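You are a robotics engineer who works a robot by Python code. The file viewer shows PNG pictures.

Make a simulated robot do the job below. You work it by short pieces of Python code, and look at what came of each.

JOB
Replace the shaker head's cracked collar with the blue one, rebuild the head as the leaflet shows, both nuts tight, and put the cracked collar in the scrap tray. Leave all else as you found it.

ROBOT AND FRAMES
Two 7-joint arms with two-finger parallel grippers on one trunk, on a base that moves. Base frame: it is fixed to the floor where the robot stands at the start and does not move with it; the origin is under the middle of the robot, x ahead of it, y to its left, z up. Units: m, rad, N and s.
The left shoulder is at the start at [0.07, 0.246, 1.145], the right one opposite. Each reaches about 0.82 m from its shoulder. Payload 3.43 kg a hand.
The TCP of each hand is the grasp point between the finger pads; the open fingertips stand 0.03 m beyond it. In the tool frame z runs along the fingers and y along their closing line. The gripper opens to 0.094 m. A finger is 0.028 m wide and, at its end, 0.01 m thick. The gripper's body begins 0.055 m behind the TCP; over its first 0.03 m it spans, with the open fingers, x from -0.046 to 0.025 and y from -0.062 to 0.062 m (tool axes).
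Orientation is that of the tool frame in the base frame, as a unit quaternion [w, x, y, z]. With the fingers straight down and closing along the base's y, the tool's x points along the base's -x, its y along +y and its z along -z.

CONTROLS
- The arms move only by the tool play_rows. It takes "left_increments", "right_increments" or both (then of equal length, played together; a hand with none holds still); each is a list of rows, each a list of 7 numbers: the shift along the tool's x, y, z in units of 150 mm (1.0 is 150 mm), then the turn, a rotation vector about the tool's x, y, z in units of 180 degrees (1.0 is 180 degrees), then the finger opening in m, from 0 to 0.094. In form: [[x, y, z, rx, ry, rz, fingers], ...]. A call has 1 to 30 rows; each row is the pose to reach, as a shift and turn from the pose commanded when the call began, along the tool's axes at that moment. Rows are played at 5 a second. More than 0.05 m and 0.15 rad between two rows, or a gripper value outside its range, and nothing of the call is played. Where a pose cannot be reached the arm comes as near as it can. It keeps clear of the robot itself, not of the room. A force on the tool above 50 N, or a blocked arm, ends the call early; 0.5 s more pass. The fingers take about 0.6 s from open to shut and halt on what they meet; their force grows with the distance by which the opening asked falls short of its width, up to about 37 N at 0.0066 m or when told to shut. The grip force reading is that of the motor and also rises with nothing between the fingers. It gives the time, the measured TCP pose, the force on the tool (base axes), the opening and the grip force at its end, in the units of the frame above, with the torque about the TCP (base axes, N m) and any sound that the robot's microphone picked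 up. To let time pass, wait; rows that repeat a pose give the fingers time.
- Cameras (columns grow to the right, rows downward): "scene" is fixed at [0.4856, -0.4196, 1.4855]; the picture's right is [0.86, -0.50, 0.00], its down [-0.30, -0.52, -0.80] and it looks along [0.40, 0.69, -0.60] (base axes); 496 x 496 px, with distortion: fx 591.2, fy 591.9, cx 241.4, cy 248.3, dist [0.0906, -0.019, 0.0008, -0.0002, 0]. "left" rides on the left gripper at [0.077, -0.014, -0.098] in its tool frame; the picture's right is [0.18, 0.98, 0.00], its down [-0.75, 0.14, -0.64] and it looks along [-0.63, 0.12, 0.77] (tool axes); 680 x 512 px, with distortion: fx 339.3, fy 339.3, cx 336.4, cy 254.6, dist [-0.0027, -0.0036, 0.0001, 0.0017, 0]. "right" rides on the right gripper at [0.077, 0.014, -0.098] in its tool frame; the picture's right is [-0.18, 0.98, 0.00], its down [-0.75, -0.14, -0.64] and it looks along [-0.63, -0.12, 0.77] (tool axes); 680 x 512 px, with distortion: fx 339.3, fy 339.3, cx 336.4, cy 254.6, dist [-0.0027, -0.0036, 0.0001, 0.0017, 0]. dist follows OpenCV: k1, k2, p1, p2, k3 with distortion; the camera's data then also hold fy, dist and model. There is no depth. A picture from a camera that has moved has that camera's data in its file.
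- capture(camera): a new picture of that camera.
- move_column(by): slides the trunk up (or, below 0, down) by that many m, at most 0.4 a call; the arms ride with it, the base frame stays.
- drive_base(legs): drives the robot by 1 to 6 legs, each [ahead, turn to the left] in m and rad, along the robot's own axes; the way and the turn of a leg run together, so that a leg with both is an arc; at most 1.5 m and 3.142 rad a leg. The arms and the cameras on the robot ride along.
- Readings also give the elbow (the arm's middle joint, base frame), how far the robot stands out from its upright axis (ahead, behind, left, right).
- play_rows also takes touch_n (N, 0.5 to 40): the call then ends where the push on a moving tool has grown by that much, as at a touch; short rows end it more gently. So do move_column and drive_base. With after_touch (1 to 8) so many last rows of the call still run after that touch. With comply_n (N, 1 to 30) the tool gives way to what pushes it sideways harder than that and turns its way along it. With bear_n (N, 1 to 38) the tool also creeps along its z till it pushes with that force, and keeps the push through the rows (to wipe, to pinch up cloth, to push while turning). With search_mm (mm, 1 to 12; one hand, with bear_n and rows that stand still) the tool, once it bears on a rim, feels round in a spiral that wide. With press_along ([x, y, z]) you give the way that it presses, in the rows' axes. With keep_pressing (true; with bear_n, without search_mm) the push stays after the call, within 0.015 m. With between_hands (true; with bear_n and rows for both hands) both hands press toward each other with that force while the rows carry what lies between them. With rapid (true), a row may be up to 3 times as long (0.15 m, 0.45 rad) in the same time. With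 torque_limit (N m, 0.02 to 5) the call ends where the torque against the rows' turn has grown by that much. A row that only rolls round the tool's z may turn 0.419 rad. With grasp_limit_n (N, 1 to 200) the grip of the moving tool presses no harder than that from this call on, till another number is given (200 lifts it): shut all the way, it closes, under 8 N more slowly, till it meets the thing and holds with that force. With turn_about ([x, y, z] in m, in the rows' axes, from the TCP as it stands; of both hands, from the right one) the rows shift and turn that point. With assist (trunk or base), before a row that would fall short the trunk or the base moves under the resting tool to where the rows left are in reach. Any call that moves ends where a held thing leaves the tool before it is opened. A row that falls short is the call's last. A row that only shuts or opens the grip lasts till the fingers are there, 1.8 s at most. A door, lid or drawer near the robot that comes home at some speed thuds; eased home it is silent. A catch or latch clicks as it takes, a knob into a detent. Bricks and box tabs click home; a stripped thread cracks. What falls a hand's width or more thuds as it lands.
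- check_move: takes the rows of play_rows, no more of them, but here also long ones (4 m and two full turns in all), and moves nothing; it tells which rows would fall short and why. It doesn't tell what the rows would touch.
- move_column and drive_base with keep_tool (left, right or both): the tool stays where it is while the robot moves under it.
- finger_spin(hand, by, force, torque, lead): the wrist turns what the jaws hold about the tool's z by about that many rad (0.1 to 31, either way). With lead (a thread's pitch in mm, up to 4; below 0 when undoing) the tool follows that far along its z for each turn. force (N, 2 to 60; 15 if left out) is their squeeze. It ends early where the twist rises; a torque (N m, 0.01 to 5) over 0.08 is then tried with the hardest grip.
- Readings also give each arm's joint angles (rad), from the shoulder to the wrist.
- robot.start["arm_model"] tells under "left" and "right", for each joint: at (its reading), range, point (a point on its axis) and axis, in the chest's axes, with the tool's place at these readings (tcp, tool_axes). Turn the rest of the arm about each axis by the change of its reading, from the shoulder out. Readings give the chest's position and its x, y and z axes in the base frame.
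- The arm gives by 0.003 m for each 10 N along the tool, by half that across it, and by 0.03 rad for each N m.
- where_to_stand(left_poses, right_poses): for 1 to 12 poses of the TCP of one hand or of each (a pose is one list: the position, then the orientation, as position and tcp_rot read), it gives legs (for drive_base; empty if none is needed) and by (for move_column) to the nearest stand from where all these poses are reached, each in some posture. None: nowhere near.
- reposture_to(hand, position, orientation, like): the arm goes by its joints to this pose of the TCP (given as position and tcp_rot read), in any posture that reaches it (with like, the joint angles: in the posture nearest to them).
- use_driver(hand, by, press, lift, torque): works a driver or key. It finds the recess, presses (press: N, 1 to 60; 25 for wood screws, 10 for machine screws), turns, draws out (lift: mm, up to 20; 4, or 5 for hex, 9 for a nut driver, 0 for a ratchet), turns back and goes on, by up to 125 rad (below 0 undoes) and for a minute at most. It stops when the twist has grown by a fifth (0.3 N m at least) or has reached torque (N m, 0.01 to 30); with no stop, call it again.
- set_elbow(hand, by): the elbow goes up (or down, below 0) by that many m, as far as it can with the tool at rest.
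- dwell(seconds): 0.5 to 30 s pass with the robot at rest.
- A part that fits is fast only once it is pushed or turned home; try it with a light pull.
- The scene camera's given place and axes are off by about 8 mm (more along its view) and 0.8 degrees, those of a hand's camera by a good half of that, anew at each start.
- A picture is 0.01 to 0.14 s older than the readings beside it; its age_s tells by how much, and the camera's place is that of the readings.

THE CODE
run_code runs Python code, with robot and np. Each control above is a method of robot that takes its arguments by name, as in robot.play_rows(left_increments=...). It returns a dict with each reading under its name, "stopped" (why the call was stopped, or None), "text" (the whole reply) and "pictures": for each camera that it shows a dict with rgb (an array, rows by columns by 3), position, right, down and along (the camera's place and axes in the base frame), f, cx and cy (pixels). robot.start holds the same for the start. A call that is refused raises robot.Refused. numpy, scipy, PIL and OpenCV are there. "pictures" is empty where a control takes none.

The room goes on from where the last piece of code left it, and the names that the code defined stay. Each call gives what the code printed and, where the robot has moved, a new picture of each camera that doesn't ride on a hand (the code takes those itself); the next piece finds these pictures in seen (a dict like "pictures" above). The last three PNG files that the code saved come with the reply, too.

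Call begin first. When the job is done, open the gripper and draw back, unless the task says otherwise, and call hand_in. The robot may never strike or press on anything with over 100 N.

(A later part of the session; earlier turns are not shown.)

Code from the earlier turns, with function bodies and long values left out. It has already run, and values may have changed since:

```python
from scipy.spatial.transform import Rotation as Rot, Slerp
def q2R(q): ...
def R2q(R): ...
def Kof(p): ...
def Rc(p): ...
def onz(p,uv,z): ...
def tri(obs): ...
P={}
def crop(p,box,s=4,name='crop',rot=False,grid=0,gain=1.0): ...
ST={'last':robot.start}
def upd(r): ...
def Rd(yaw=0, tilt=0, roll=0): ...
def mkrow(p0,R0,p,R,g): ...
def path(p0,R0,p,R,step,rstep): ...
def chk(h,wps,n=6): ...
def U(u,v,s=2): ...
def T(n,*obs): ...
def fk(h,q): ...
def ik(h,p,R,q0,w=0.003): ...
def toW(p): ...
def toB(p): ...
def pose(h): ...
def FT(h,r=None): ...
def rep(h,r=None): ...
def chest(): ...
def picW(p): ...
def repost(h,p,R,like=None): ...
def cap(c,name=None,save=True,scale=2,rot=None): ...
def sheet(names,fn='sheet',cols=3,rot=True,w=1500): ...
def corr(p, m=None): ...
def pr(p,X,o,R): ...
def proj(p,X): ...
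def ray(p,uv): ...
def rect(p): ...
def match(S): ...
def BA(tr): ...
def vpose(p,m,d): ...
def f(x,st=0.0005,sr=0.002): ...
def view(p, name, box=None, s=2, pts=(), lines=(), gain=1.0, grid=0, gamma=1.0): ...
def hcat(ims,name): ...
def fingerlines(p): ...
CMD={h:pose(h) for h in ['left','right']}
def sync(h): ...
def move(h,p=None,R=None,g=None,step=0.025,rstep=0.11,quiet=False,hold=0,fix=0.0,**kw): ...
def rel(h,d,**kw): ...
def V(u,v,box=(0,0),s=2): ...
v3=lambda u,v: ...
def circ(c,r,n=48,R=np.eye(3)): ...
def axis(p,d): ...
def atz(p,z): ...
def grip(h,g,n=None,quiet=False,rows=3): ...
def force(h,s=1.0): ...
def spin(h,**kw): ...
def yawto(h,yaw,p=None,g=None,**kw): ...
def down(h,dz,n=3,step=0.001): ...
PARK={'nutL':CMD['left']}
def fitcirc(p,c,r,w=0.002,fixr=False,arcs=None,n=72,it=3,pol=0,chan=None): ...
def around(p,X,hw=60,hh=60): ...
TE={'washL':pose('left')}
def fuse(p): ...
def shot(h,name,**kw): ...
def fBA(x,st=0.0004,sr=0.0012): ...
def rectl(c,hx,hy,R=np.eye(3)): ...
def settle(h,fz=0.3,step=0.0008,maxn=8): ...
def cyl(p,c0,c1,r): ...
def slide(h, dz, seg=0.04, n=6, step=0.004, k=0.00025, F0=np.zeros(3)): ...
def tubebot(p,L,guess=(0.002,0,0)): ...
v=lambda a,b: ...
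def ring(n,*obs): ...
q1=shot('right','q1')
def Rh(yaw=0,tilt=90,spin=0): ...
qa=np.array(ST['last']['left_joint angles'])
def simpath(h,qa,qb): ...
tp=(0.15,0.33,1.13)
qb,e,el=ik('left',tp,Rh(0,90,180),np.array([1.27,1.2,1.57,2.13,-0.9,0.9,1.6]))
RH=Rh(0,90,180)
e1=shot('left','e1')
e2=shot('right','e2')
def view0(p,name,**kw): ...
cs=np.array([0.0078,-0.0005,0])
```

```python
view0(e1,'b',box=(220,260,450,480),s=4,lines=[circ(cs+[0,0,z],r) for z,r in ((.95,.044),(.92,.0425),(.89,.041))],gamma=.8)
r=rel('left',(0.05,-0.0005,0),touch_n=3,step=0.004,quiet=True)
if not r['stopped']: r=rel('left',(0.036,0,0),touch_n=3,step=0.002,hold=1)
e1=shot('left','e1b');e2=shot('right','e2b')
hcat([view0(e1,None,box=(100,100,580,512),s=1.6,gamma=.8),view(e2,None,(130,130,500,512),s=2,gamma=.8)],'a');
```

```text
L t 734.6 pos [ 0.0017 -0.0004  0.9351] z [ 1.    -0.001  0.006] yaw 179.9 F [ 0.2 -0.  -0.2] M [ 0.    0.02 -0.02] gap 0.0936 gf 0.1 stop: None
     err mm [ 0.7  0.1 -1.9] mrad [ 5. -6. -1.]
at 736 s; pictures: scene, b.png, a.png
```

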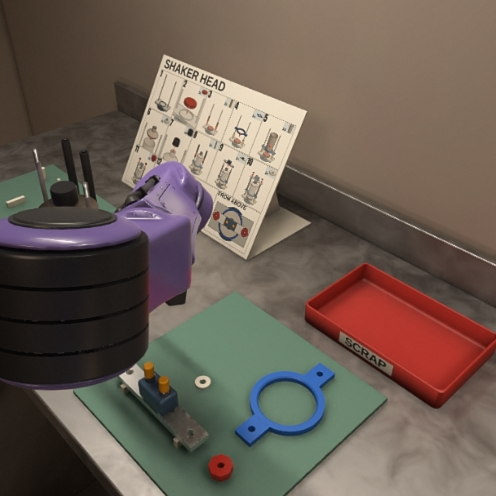

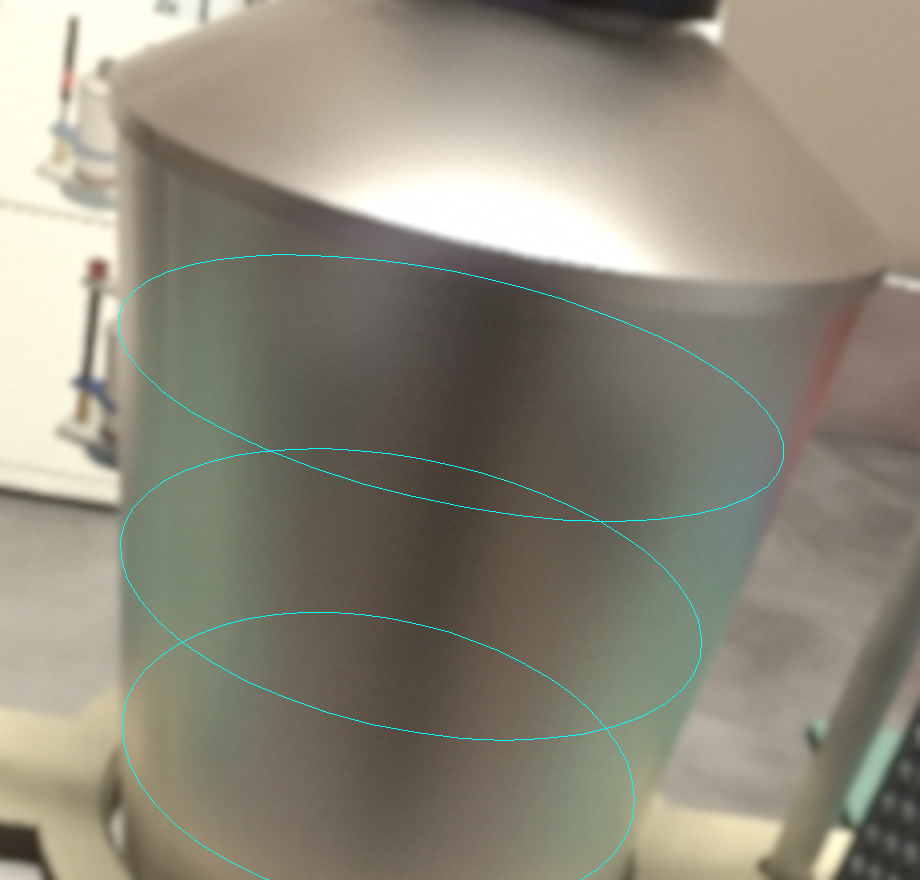

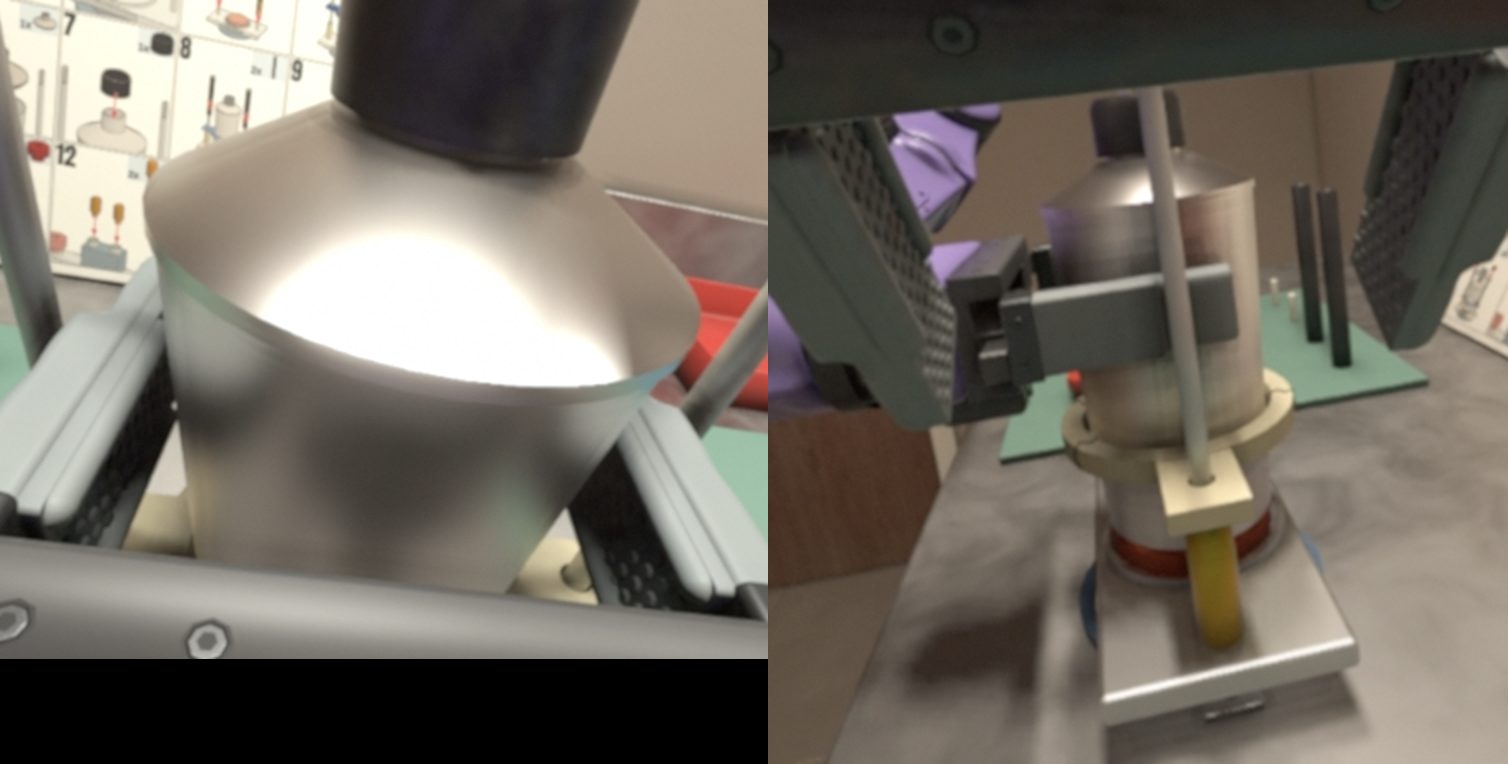

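```python
rel('left',(0.003,0,0),touch_n=3,step=0.001,quiet=True)
grip('left',0.0,30);F=force('left');TE['shaker']=shot('left','sh_grip')['tcp'];TE['shakerCMD']=CMD['left'];print(TE['shaker'])
rel('left',(0,0,0.012),touch_n=12,step=0.001);force('left')
e1=shot('left','e1c');e2=shot('right','e2c')
hcat([view0(e1,None,box=(100,100,580,512),s=1.6,gamma=.8),view(e2,None,(130,130,500,512),s=2,gamma=.8)],'a');
```

```text
L t 737.8 pos [ 0.0054 -0.0007  0.936 ] z [ 1.    -0.004  0.001] yaw 179.8 F [-0.7 -0.1  0.1] M [ 0.07 -0.02 -0.01] gap 0.0927 gf 28.3 stop: None
left F [-0.13  0.34  0.  ] M [ 0.037 -0.018 -0.02 ] pos [ 0.0054 -0.0008  0.9359] gap 0.0927
[ 0.0049 -0.001   0.9357]
L t 742.4 pos [0.0043 0.0002 0.9479] z [ 1.    -0.004  0.001] yaw 179.8 F [-0.5  0.8 -3.7] M [-0.01  0.02  0.  ] gap 0.0927 gf 29.1 stop: None
     err mm [ 0.3  0.7 -1.1] mrad [ 6. -1. -4.]
left F [ 0.27 -0.16 -3.4 ] M [-0.021  0.046 -0.04 ] pos [ 0.0045 -0.0001  0.9479] gap 0.0927
at 744 s; pictures: scene, a.png
```

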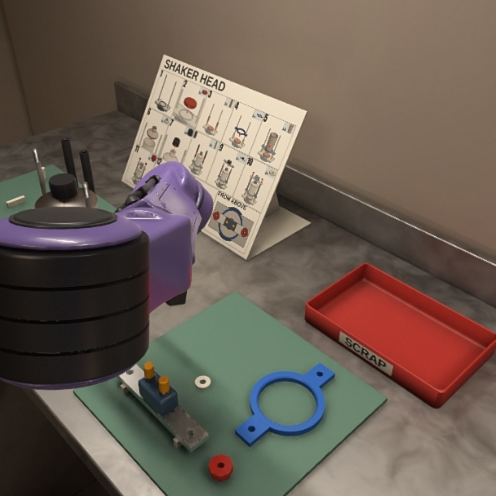

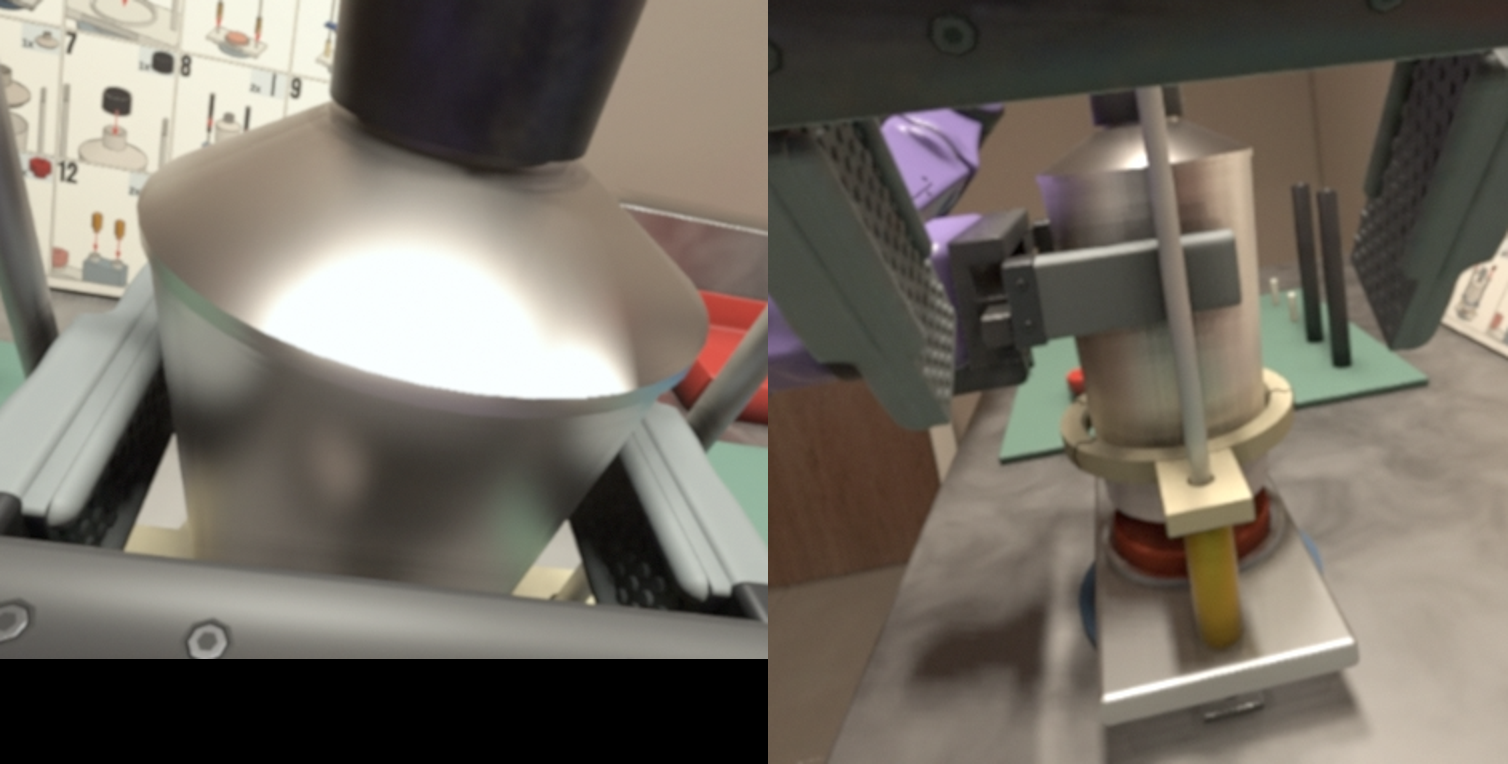

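```python
rel('left',(0,0,0.058),touch_n=4,step=0.002);force('left')
e1=shot('left','e1d');e2=shot('right','e2d')
hcat([view0(e1,None,box=(100,100,580,512),s=1.3,gamma=.8),view(e2,None,(130,130,500,512),s=2,gamma=.8)],'a');
```

```text
L t 750.9 pos [ 0.0029 -0.0006  1.005 ] z [ 1.    -0.005  0.   ] yaw 179.7 F [-0.7 -0.7 -3.8] M [-0.   -0.01  0.  ] gap 0.0927 gf 28.8 stop: None
     err mm [-1.1 -0.1 -2. ] mrad [ 4. -0. -5.]
left F [ 0.69  0.36 -2.9 ] M [-0.02   0.004 -0.01 ] pos [ 0.0028 -0.0006  1.005 ] gap 0.0927
at 753 s; pictures: scene, a.png
```

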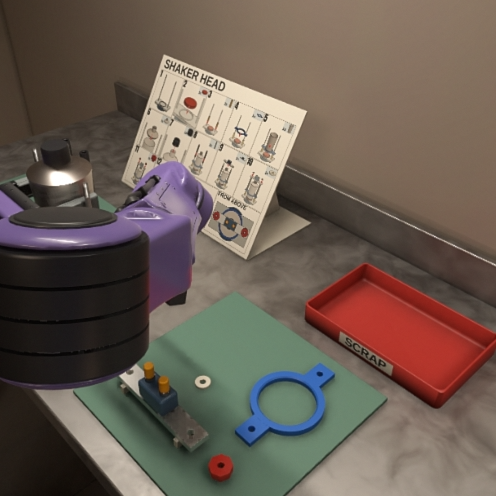

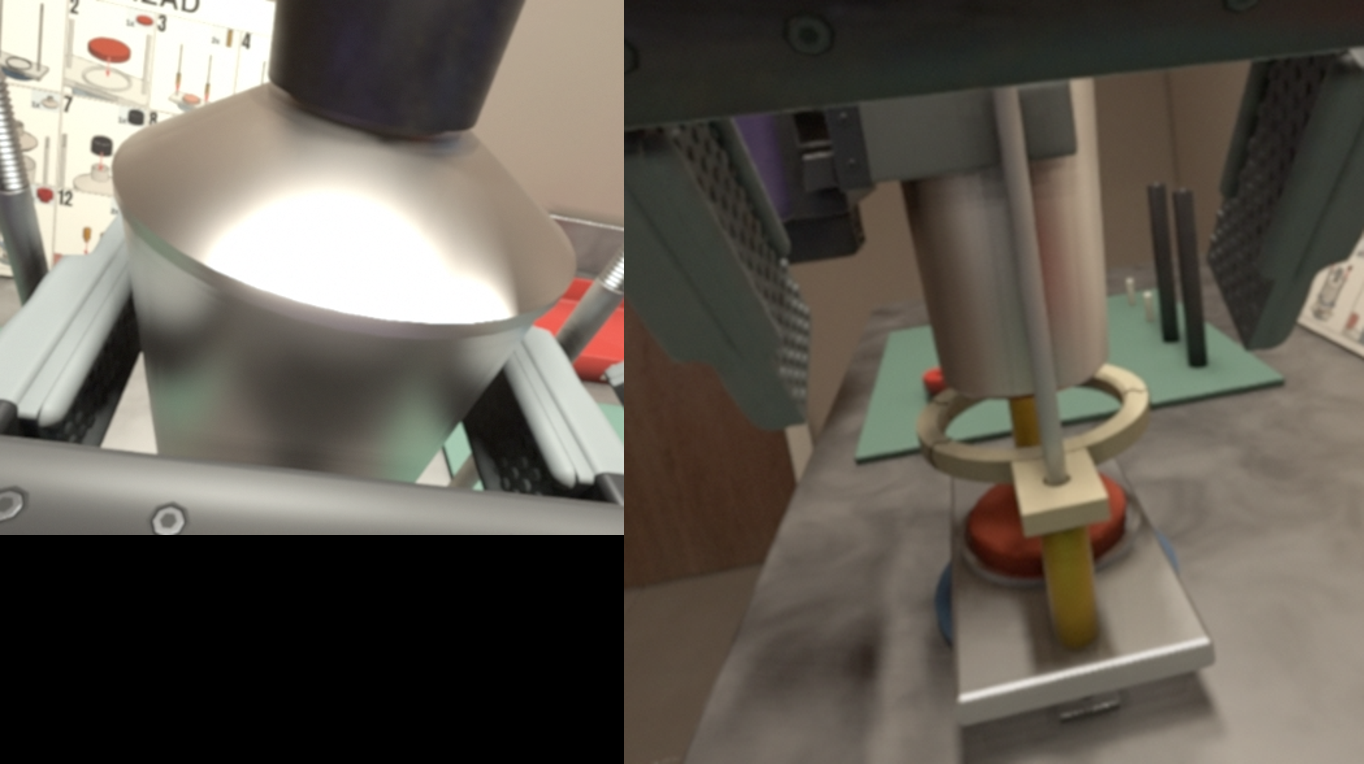

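```python
TE['sh_up']=CMD['left']
chk('left',[((-0.072,0.0,1.007),RH),((-0.072,0.14,1.0),RH),((-0.02,0.24,0.97),RH)])
r=move('left',(-0.072,-0.0005,1.007),touch_n=4,step=0.004)
if not r['stopped']:
    move('left',(-0.072,0.14,1.0),step=0.01,quiet=True);move('left',(-0.02,0.24,0.97),step=0.01)
print(toW(ST['last']['left_elbow']))
e1=shot('left','e1e');view0(e1,'a',s=1.2);
```

```text
every row is in reach
L t 757.2 pos [-0.0706  0.001   1.0057] z [ 1.    -0.007  0.   ] yaw 179.6 F [-0.2 -0.1 -2.3] M [-0.02  0.   -0.01] gap 0.0927 gf 29.2 stop: None
     err mm [ 1.4  1.5 -1.3] mrad [ 3. -0. -7.]
L t 763.7 pos [-0.0196  0.2421  0.9682] z [ 1.    -0.004  0.   ] yaw 179.8 F [ 0.9 -0.1 -3.1] M [-0.01 -0.01 -0.01] gap 0.0927 gf 28.6 stop: None
     err mm [ 0.4  2.1 -1.8] mrad [ 3. -0. -4.]
[-0.2528  0.5133  1.1683]
at 764 s; pictures: scene, a.png
```

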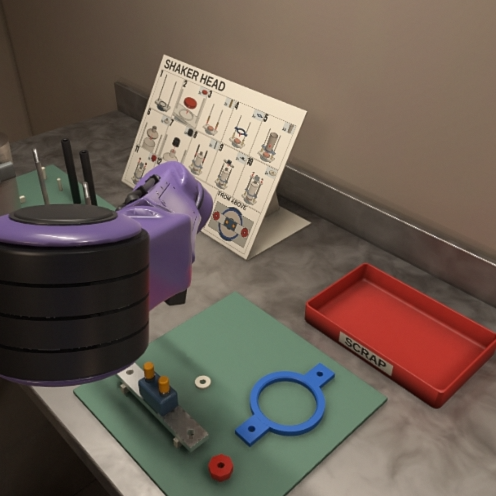

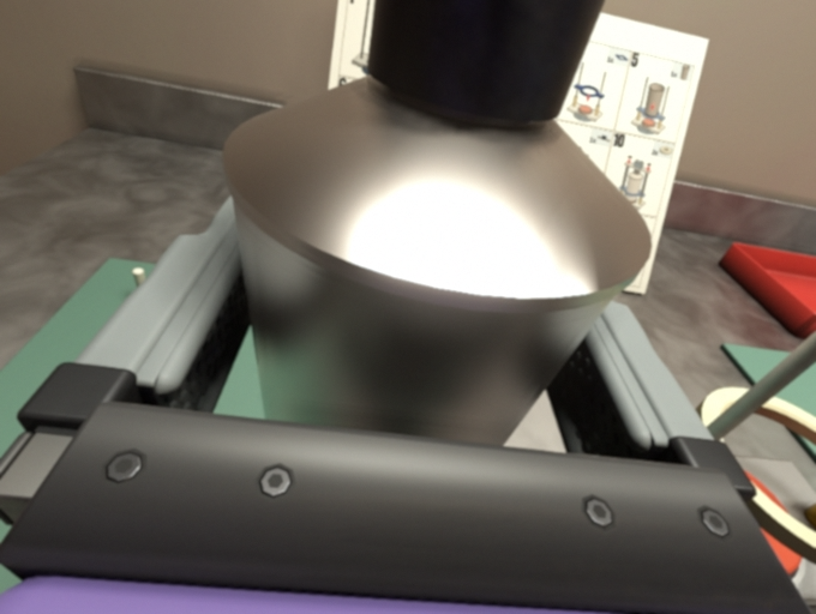

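```python
move('right',(-0.02,-0.18,1.13),Rd(90,10),g=0.035,quiet=True);move('right',(-0.04,-0.0,1.13),Rd(90.4,0),quiet=True);sync('right')
move('right',(-0.04,0.0,1.10),Rd(90.4,0),hold=1);c1=shot('right','c1')
move('right',(-0.04,0.0,0.96),touch_n=3,step=0.005,hold=1);c2=shot('right','c2');print(ST['last']['right_joint angles'],toW(ST['last']['right_elbow']))
for p in (c1,c2):
    print(fitcirc(p,(0.0078,0,0.877),0.0543,w=0.003,arcs=[(-50,55)],fixr=True),fitcirc(p,(0.0078,0,0.877),0.0543,w=0.003,arcs=[(-55,55),(190,240)]))
view(c1,'a',(200,150,600,512),s=2.5,gamma=.8,lines=[circ((0.0078,0,0.877),.0543),circ((0.0073,0.0724,1.056),.003),circ((0.0081,-0.0732,1.056),.003)])
view(c2,'b',(200,150,600,512),s=2.5,gamma=.8,lines=[circ((0.0078,0,0.877),.0543),circ((0.0078,0,0.877),.0425)],pts=[atz(c2,0.877)]);
```

```text
R t 769.4 pos [-0.0398  0.0001  1.1006] z [-0.001  0.002 -1.   ] yaw 90.5 F [0.8 0.  0. ] M [-0.02 -0.01  0.  ] gap 0.0348 gf 0.0 stop: None
     err mm [0.2 0.1 0.6] mrad [2. 1. 2.]
R t 776.1 pos [-0.0404  0.0029  0.9609] z [-0.001  0.002 -1.   ] yaw 90.5 F [0.5 0.5 0.2] M [ 0.01 -0.01 -0.02] gap 0.0348 gf 0.1 stop: None
     err mm [-0.4  2.9  0.9] mrad [2. 1. 2.]
[2.143, 0.089, 0.85, 1.925, -0.852, -0.97, 0.112] [-0.1029 -0.2495  1.3682]
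(array([0.0071, 0.0002, 0.877 ]), 0.0543, 0.5454545454545454) (array([ 0.0075, -0.0001,  0.877 ]), np.float64(0.05403561110366771), 0.5294117647058824)
(array([0.007 , 0.0004, 0.877 ]), 0.0543, 0.9090909090909091) (array([0.0074, 0.0004, 0.877 ]), np.float64(0.053895291357492284), 0.9705882352941176)
at 777 s; pictures: scene, a.png, b.png
```

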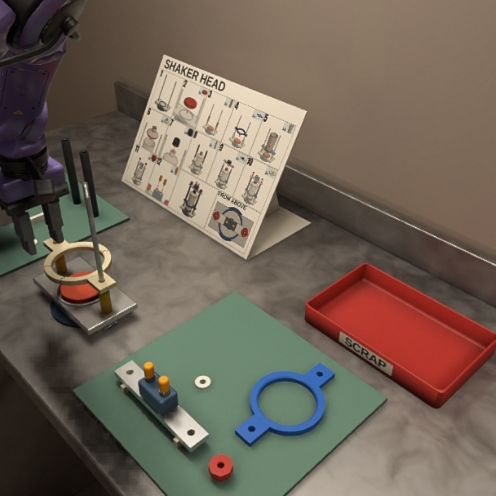

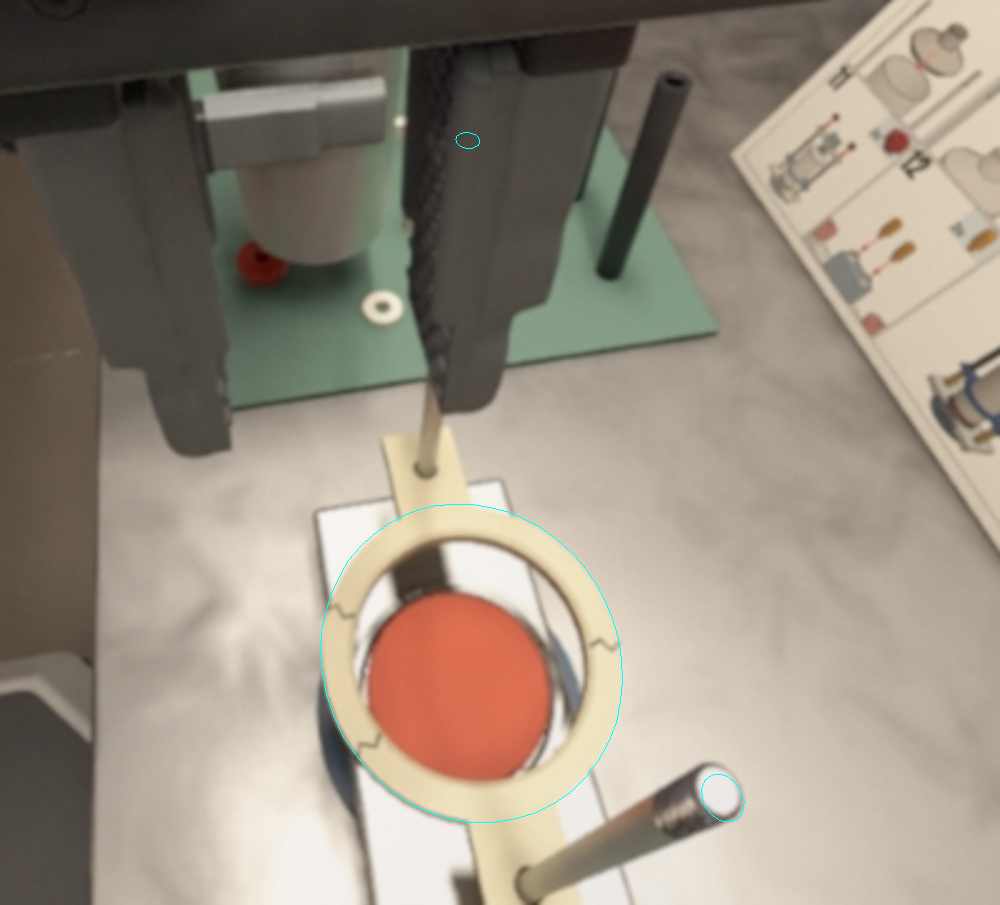

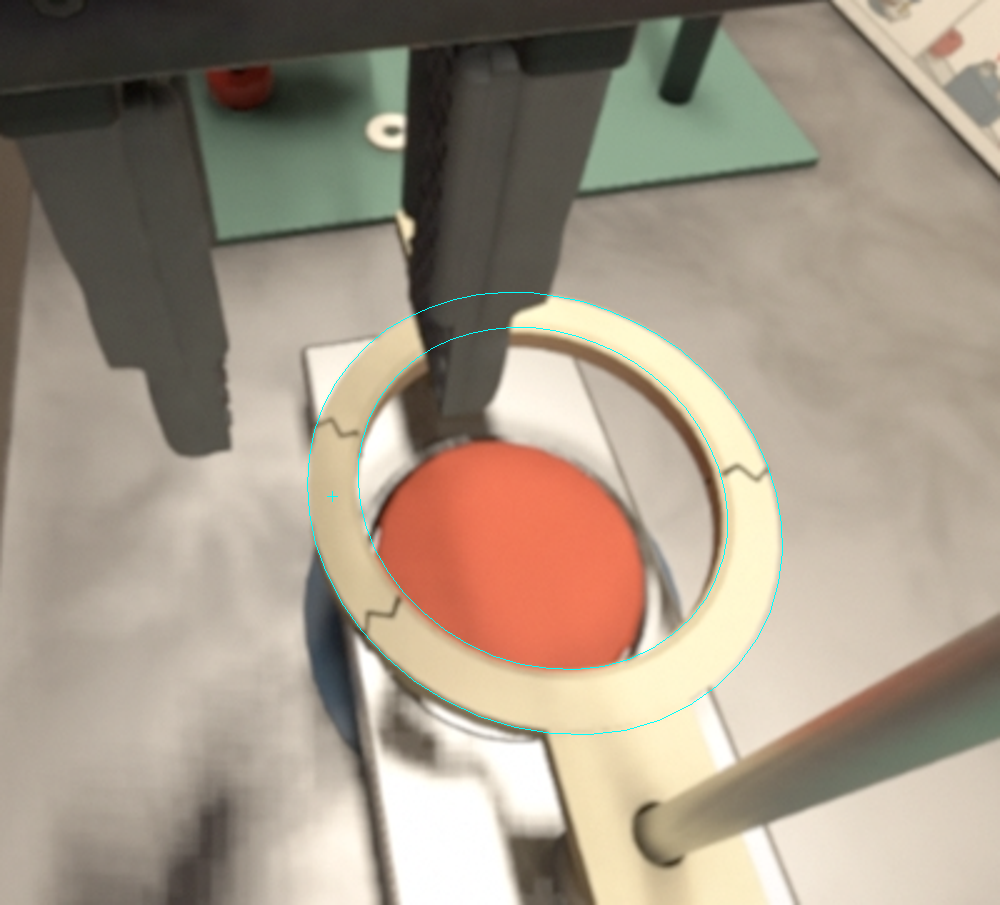

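```python
def goto(h,p,R=None,tol=0.0007,n=3,name='tmp',**kw):
    # move with feedback on the fused pose
    p=np.array(p,float)
    for i in range(n):
        s_=shot(h,name);e=p-s_['tcp'];Rn=None
        if R is not None:
            er=Rot.from_matrix(R@s_['R'].T).as_rotvec()
            Rn=Rot.from_rotvec(er).as_matrix()@CMD[h][1] if np.linalg.norm(er)>0.004 else None
        if np.abs(e).max()<tol and Rn is None: break
        r=move(h,CMD[h][0]+e,Rn,quiet=True,hold=2,**kw)
        if r['stopped']: return None
    else: s_=shot(h,name)
    print('  at',s_['tcp'],'z',s_['R'][:,2].round(3),'yaw',np.degrees(np.arctan2(-s_['R'][0,1],s_['R'][1,1])).round(2));return s_
goto('right',(-0.0396,0.0,0.915),Rd(90.4),step=0.005,touch_n=3)
goto('right',(-0.0396,0.0,0.8975),Rd(90.4),step=0.003,touch_n=3,n=2)
grip('right',0.0,200);force('right')
c3=shot('right','old_grip');TE['collar']=(c3['tcp'],c3['R']);print(TE['collar'])
view(c3,'a',(250,150,680,512),s=2.5,gamma=.8,lines=[circ((0.0074,0.0004,0.877),.054),circ((0.0074,0.0004,0.877),.042)]);
```

```text
at [-0.0395  0.      0.9153] z [-0.    -0.006 -1.   ] yaw 90.29
  at [-0.039  -0.0004  0.899 ] z [ 0.004 -0.    -1.   ] yaw 90.27
R t 788.1 pos [-0.0385 -0.      0.8986] z [-0.002 -0.004 -1.   ] yaw 89.9 F [ 0.1 -0.5 -0.2] M [ 0.08  0.01 -0.05] gap 0.0121 gf 36.9 stop: None
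right F [-0.38 -0.33  0.7 ] M [ 0.063  0.007 -0.07 ] pos [-0.0385 -0.      0.8985] gap 0.0121
(array([-0.0385,  0.0001,  0.8987]), array([[ 0.0017, -1.    , -0.0026],
       [-1.    , -0.0017, -0.0039],
       [ 0.0039,  0.0026, -1.    ]]))
at 790 s; pictures: scene, a.png
```

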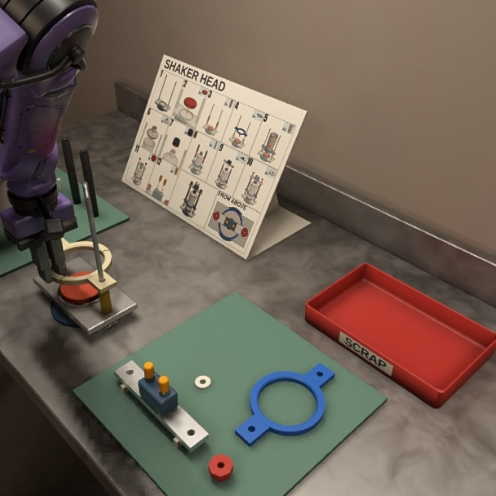

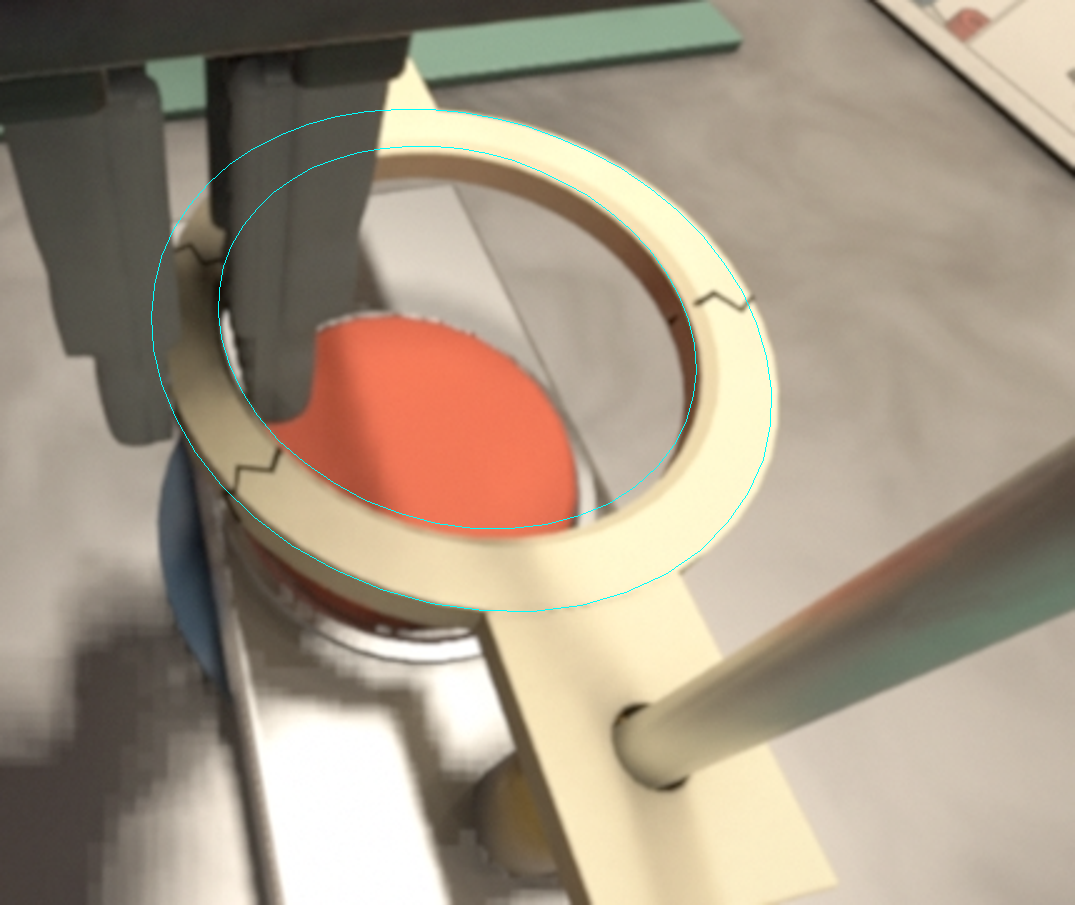

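```python
ok=slide('right',0.10,seg=0.02,n=5,step=0.003);print(ok)
c4=shot('right','old_mid');view(c4,'a',(250,150,680,512),s=2,gamma=.8);
```

```text
[-0.039  -0.0013  0.918 ] [-0.3  0.4 -0.3] [0.01 0.01 0.  ]
   [-0.0389 -0.0007  0.9373] [-0.5 -0.3 -1.1] [-0.02  0.02 -0.02]
   [-0.0396 -0.0003  0.9572] [ 0.4  0.2 -1.7] [0.04 0.05 0.03]
   [-0.0399 -0.0005  0.9792] [-0.9  0.4 -0.5] [-0.01  0.04 -0.04]
   [-0.0397 -0.0007  0.9994] [ 0.   0.2 -1.1] [-0.01  0.06 -0.03]
True
at 801 s; pictures: scene, a.png
```

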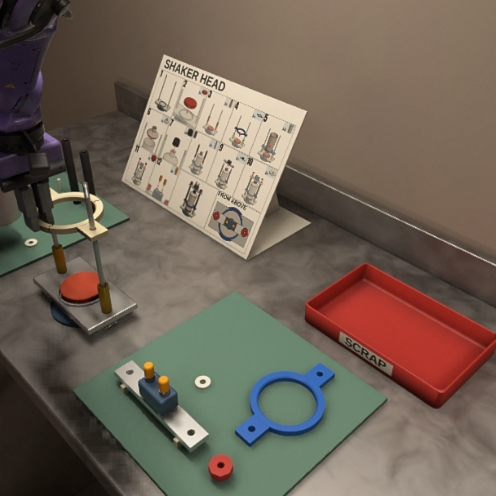

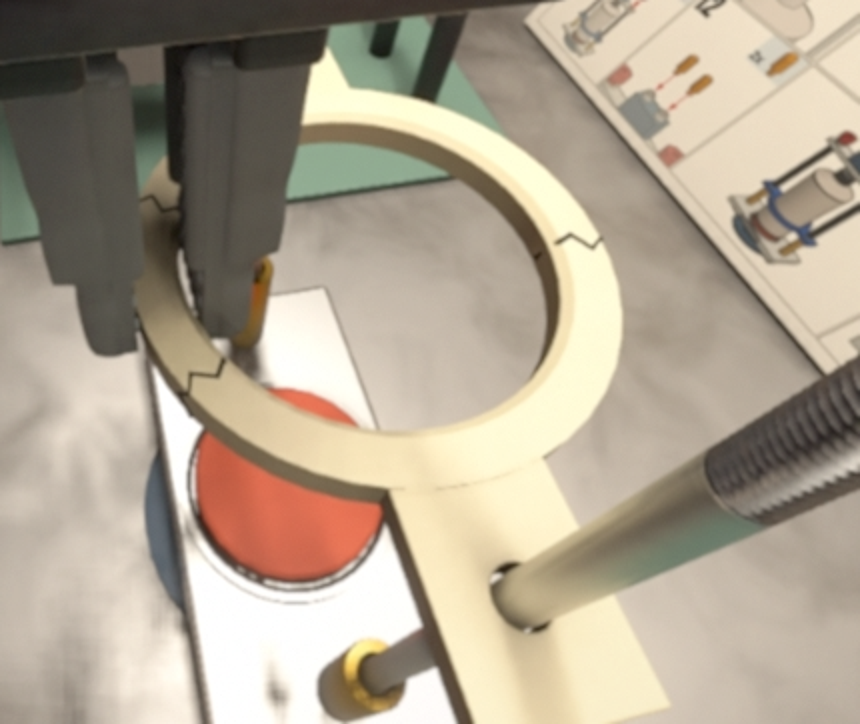

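```python
ok=slide('right',0.080,seg=0.02,n=5,step=0.003);print(ok)
c5=shot('right','old_tip');print(c5['tcp'],c5['R'])
ok=ok and slide('right',0.012,seg=0.02,n=5,step=0.002);c6=shot('right','old_off');print(c6['tcp'])
ok=ok and slide('right',0.03,seg=0.03,n=5,step=0.004);c7=shot('right','old_high');force('right')
hcat([view(p,None,(470,380,590,512),s=4,gamma=.9) for p in (c5,c6,c7)],'a');
```

```text
[-0.0406 -0.0004  1.0184] [ 0.1  0.1 -0.6] [-0.    0.03  0.03]
   [-0.0402 -0.0016  1.0367] [-0.7 -0.7 -0.9] [ 0.02  0.06 -0.01]
   [-0.0394 -0.0021  1.059 ] [-0.3 -0.4  0.2] [ 0.02  0.04 -0.01]
   [-0.0411 -0.001   1.0789] [-0.   0.9 -1. ] [-0.01  0.03 -0.04]
True
[-0.0404 -0.0015  1.0783] [[ 0.0049 -1.     -0.004 ]
 [-1.     -0.0049 -0.0073]
 [ 0.0073  0.004  -1.    ]]
   [-0.0398 -0.0019  1.0915] [ 0.  -0.8 -1.9] [-0.02  0.02  0.01]
[-0.0392 -0.0019  1.0913]
   [-0.0408 -0.0015  1.1216] [-0.2  0.1 -0.7] [0.01 0.04 0.01]
right F [ 0.15 -0.24 -0.5 ] M [0.002 0.01  0.01 ] pos [-0.0409 -0.0015  1.1215] gap 0.0121
at 817 s; pictures: scene, a.png
```

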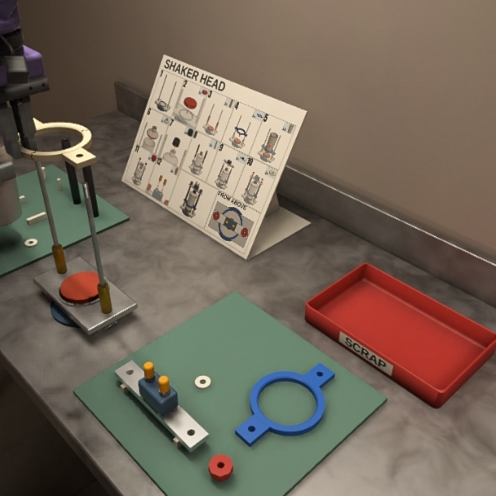

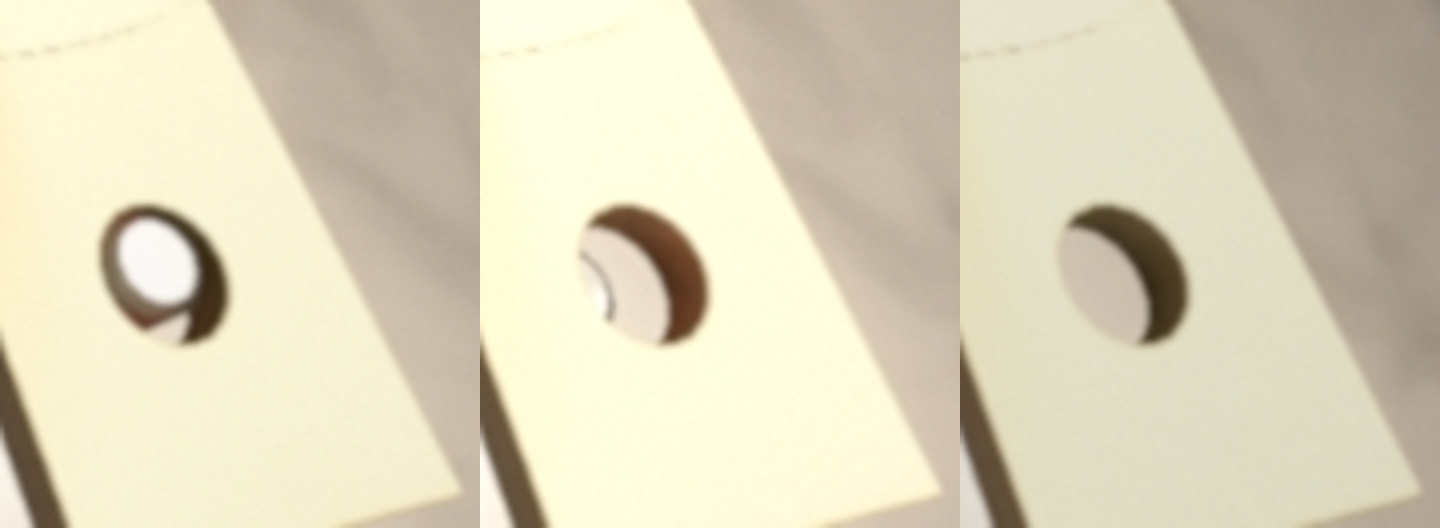

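```python
chk('right',[((0.0,-0.2,1.13),Rd(60)),((0.12,-0.178,1.0),Rd(0)),((0.12,-0.178,0.82),Rd(0)),((0.104,-0.35,0.9),Rd(0)),((0.104,-0.35,0.817),Rd(0))])
move('right',(-0.02,-0.12,1.13),Rd(90),quiet=True);move('right',(0.06,-0.22,1.12),Rd(45),quiet=True);move('right',(0.12,-0.18,1.0),Rd(0),quiet=True);move('right',(0.12,-0.18,0.86),Rd(0))
c8=shot('right','c8');view(c8,'a',s=1.5,gamma=.8);print(ST['last']['right_joint angles'],toW(ST['last']['right_elbow']),chest()[0]);rep('left')
```

```text
every row is in reach
R t 827.0 pos [ 0.1179 -0.176   0.8609] z [-0.001  0.006 -1.   ] yaw 0.2 F [-0.5  0.1 -0.5] M [0.05 0.02 0.  ] gap 0.0121 gf 37.0 stop: None
     err mm [-2.1  4.   0.9] mrad [6. 1. 4.]
[1.911, 0.227, 0.443, 1.436, -0.613, -0.801, 0.841] [-0.0765 -0.2986  1.2942] [-0.4269  0.0019  1.2256]
L t 827.5 pos [-0.0199  0.2414  0.9694] z [ 1.    -0.004  0.   ] yaw 179.8 F [-0.2 -0.2 -2.9] M [-0.01  0.    0.  ] gap 0.0927 gf 28.3 stop: None
at 827 s; pictures: scene, a.png
```

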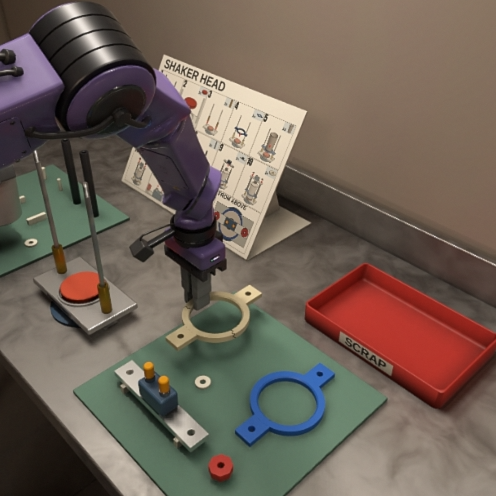

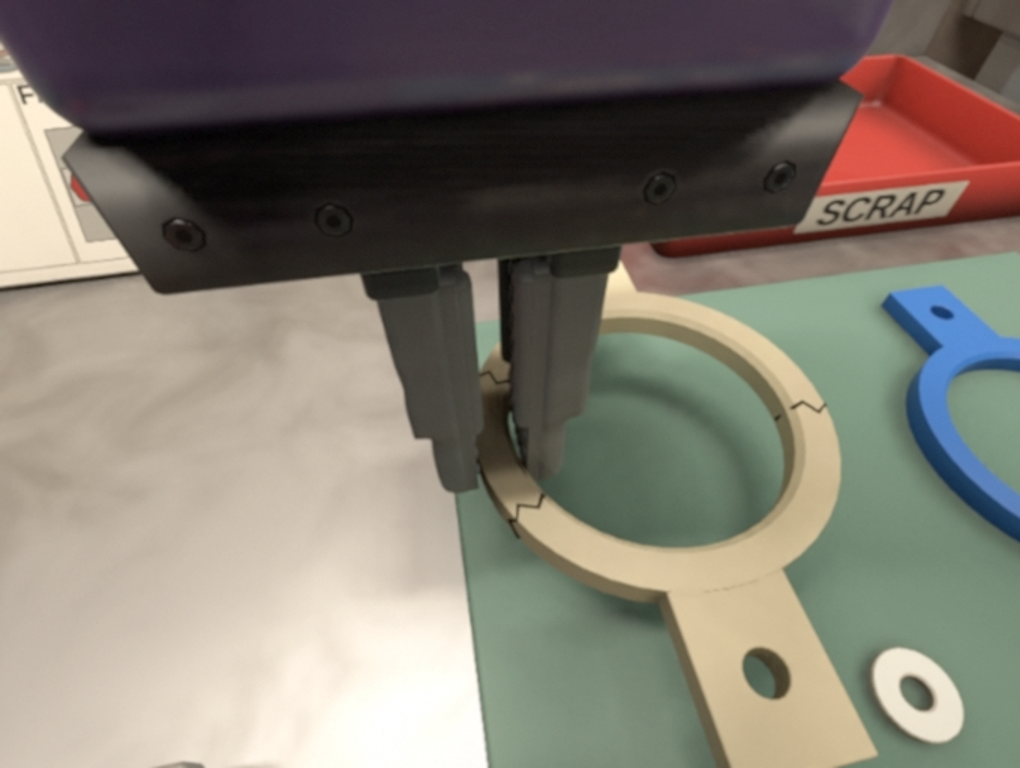

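```python
rel('right',(0,-0.003,-0.03),quiet=True,step=0.01)
r=down('right',0.02,n=2.5,step=0.0008);PARK['old']=pose('right')
grip('right',0.032,quiet=True);rel('right',(0,0,0.05),quiet=True,step=0.01)
move('right',(0.104,-0.351,0.88),Rd(0),quiet=True);q2=goto('right',(0.104,-0.351,0.86),Rd(0),name='q2',n=1)
co,ro,qq=fitcirc(q2,(0.104,-0.3977,0.797),0.054,w=0.003,arcs=[(200,340),(100,150)],n=120);print(co,ro,qq)
hn,rh,qq=fitcirc(q2,(0.032,-0.3977,0.797),0.005,w=0.003);print(hn,rh,qq)
hf,rh2,qq=fitcirc(q1,(0.176,-0.3977,0.797),0.005,w=0.003);print(hf,rh2,qq)
view(q2,'a',(250,150,680,512),s=2.5,lines=[circ(co,ro),circ(hn,rh),circ(hf,rh2)]);
```

```text
R t 832.4 pos [ 0.1183 -0.1799  0.8198] z [-0.002  0.004 -1.   ] yaw 0.1 F [0.3 0.3 0.5] M [-0.06 -0.01  0.02] gap 0.0121 gf 36.7 stop: stopped in row 16 (right hand): the force on the tool changed by as much as was asked; the commanded pose now lies on the row's line, as far along as the tool got
   > stopped in row 16 (right hand): the force on the tool changed by as much as was asked; the commanded pose now lies on the row's line, as far along as the tool got
     err mm [-1.7  3.1  9.8] mrad [4. 2. 2.]
  at [ 0.103  -0.3513  0.8606] z [ 0.005 -0.003 -1.   ] yaw -0.17
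[ 0.1032 -0.3976  0.797 ] 0.054019188898469434 0.96875
[ 0.0311 -0.398   0.797 ] 0.005100036488255126 1.0
[ 0.1755 -0.3971  0.797 ] 0.004660076315131362 0.6944444444444444
at 839 s; pictures: scene, a.png
```

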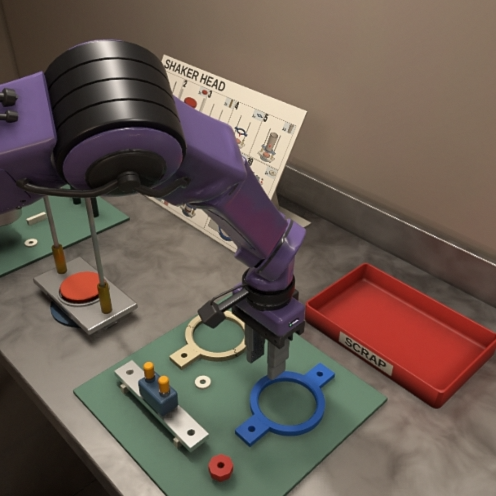

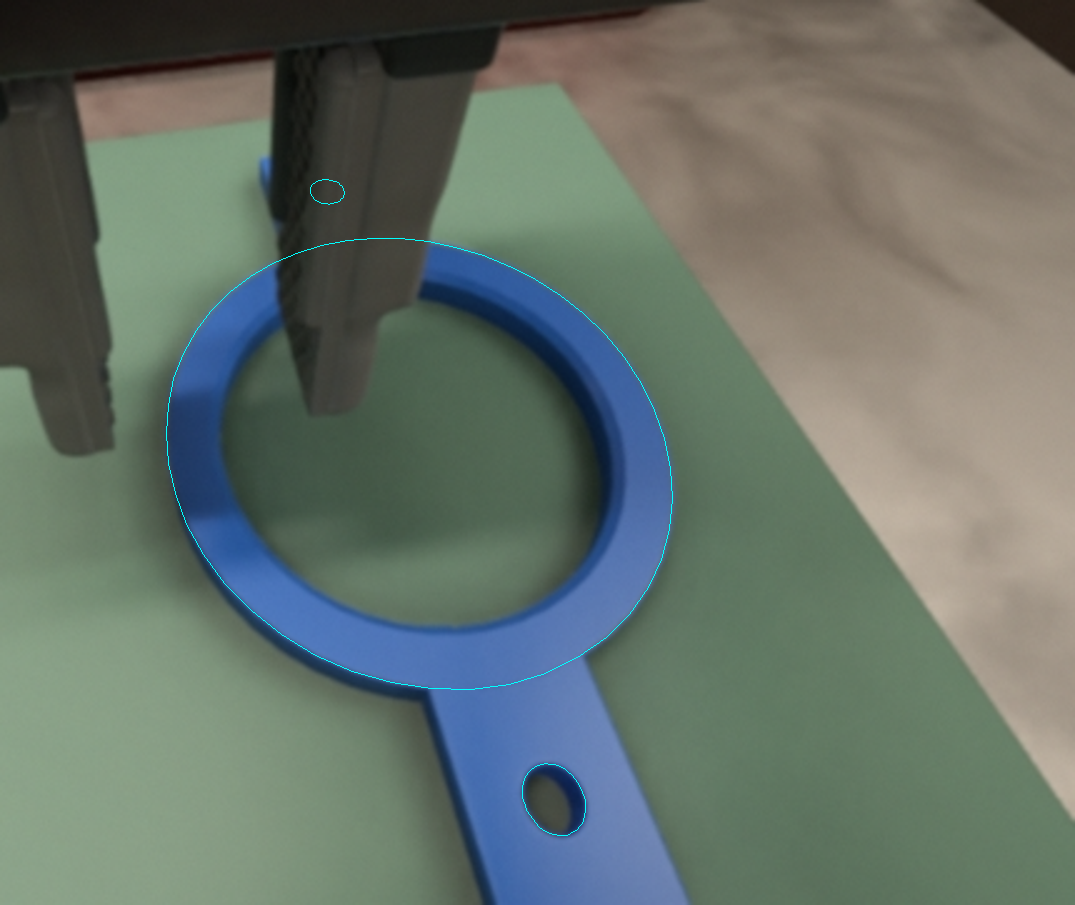

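```python
goto('right',(0.103,-0.351,0.828),Rd(0.3),step=0.005,touch_n=3)
down('right',0.016,n=2.5,step=0.0008);rel('right',(0,0,0.0005),quiet=True,hold=1)
grip('right',0.0,200);force('right')
q3=shot('right','blue_grip')
rel('right',(0,0,0.04),step=0.004);force('right')
q4=shot('right','blue_up')
hcat([view(P['old_high'],None,(270,150,620,512),s=2),view(q4,None,(270,150,620,512),s=2)],'a');
```

```text
at [ 0.1026 -0.3514  0.8278] z [ 0.002 -0.002 -1.   ] yaw 0.4
R t 848.7 pos [ 0.102  -0.3508  0.8187] z [ 0.  0. -1.] yaw 0.3 F [ 0.2 -1.2  0.7] M [-0.03  0.03  0.04] gap 0.0322 gf 0.0 stop: stopped in row 17 (right hand): the force on the tool changed by as much as was asked; the commanded pose now lies on the row's line, as far along as the tool got
   > stopped in row 17 (right hand): the force on the tool changed by as much as was asked; the commanded pose now lies on the row's line, as far along as the tool got
     err mm [ 0.7 -0.4  6.7] mrad [ 1. -0.  2.]
R t 850.3 pos [ 0.1019 -0.3518  0.8193] z [ 0.002 -0.002 -1.   ] yaw 0.3 F [-0.2  0.2  1. ] M [-0.09 -0.04  0.01] gap 0.0123 gf 36.8 stop: None
right F [-0.57 -0.28  0.9 ] M [-0.089 -0.032 -0.04 ] pos [ 0.1019 -0.3519  0.8194] gap 0.0123
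R t 854.8 pos [ 0.1019 -0.3513  0.8574] z [ 0.002 -0.    -1.   ] yaw 0.3 F [-0.1 -0.3 -1.2] M [ 0.06 -0.02 -0.02] gap 0.0123 gf 36.9 stop: None
     err mm [-0.  -0.5 -1.8] mrad [-0. -2.  0.]
right F [ 0.6  -0.54 -0.2 ] M [0.023 0.056 0.   ] pos [ 0.1019 -0.3515  0.8572] gap 0.0123
at 856 s; pictures: scene, a.png
```

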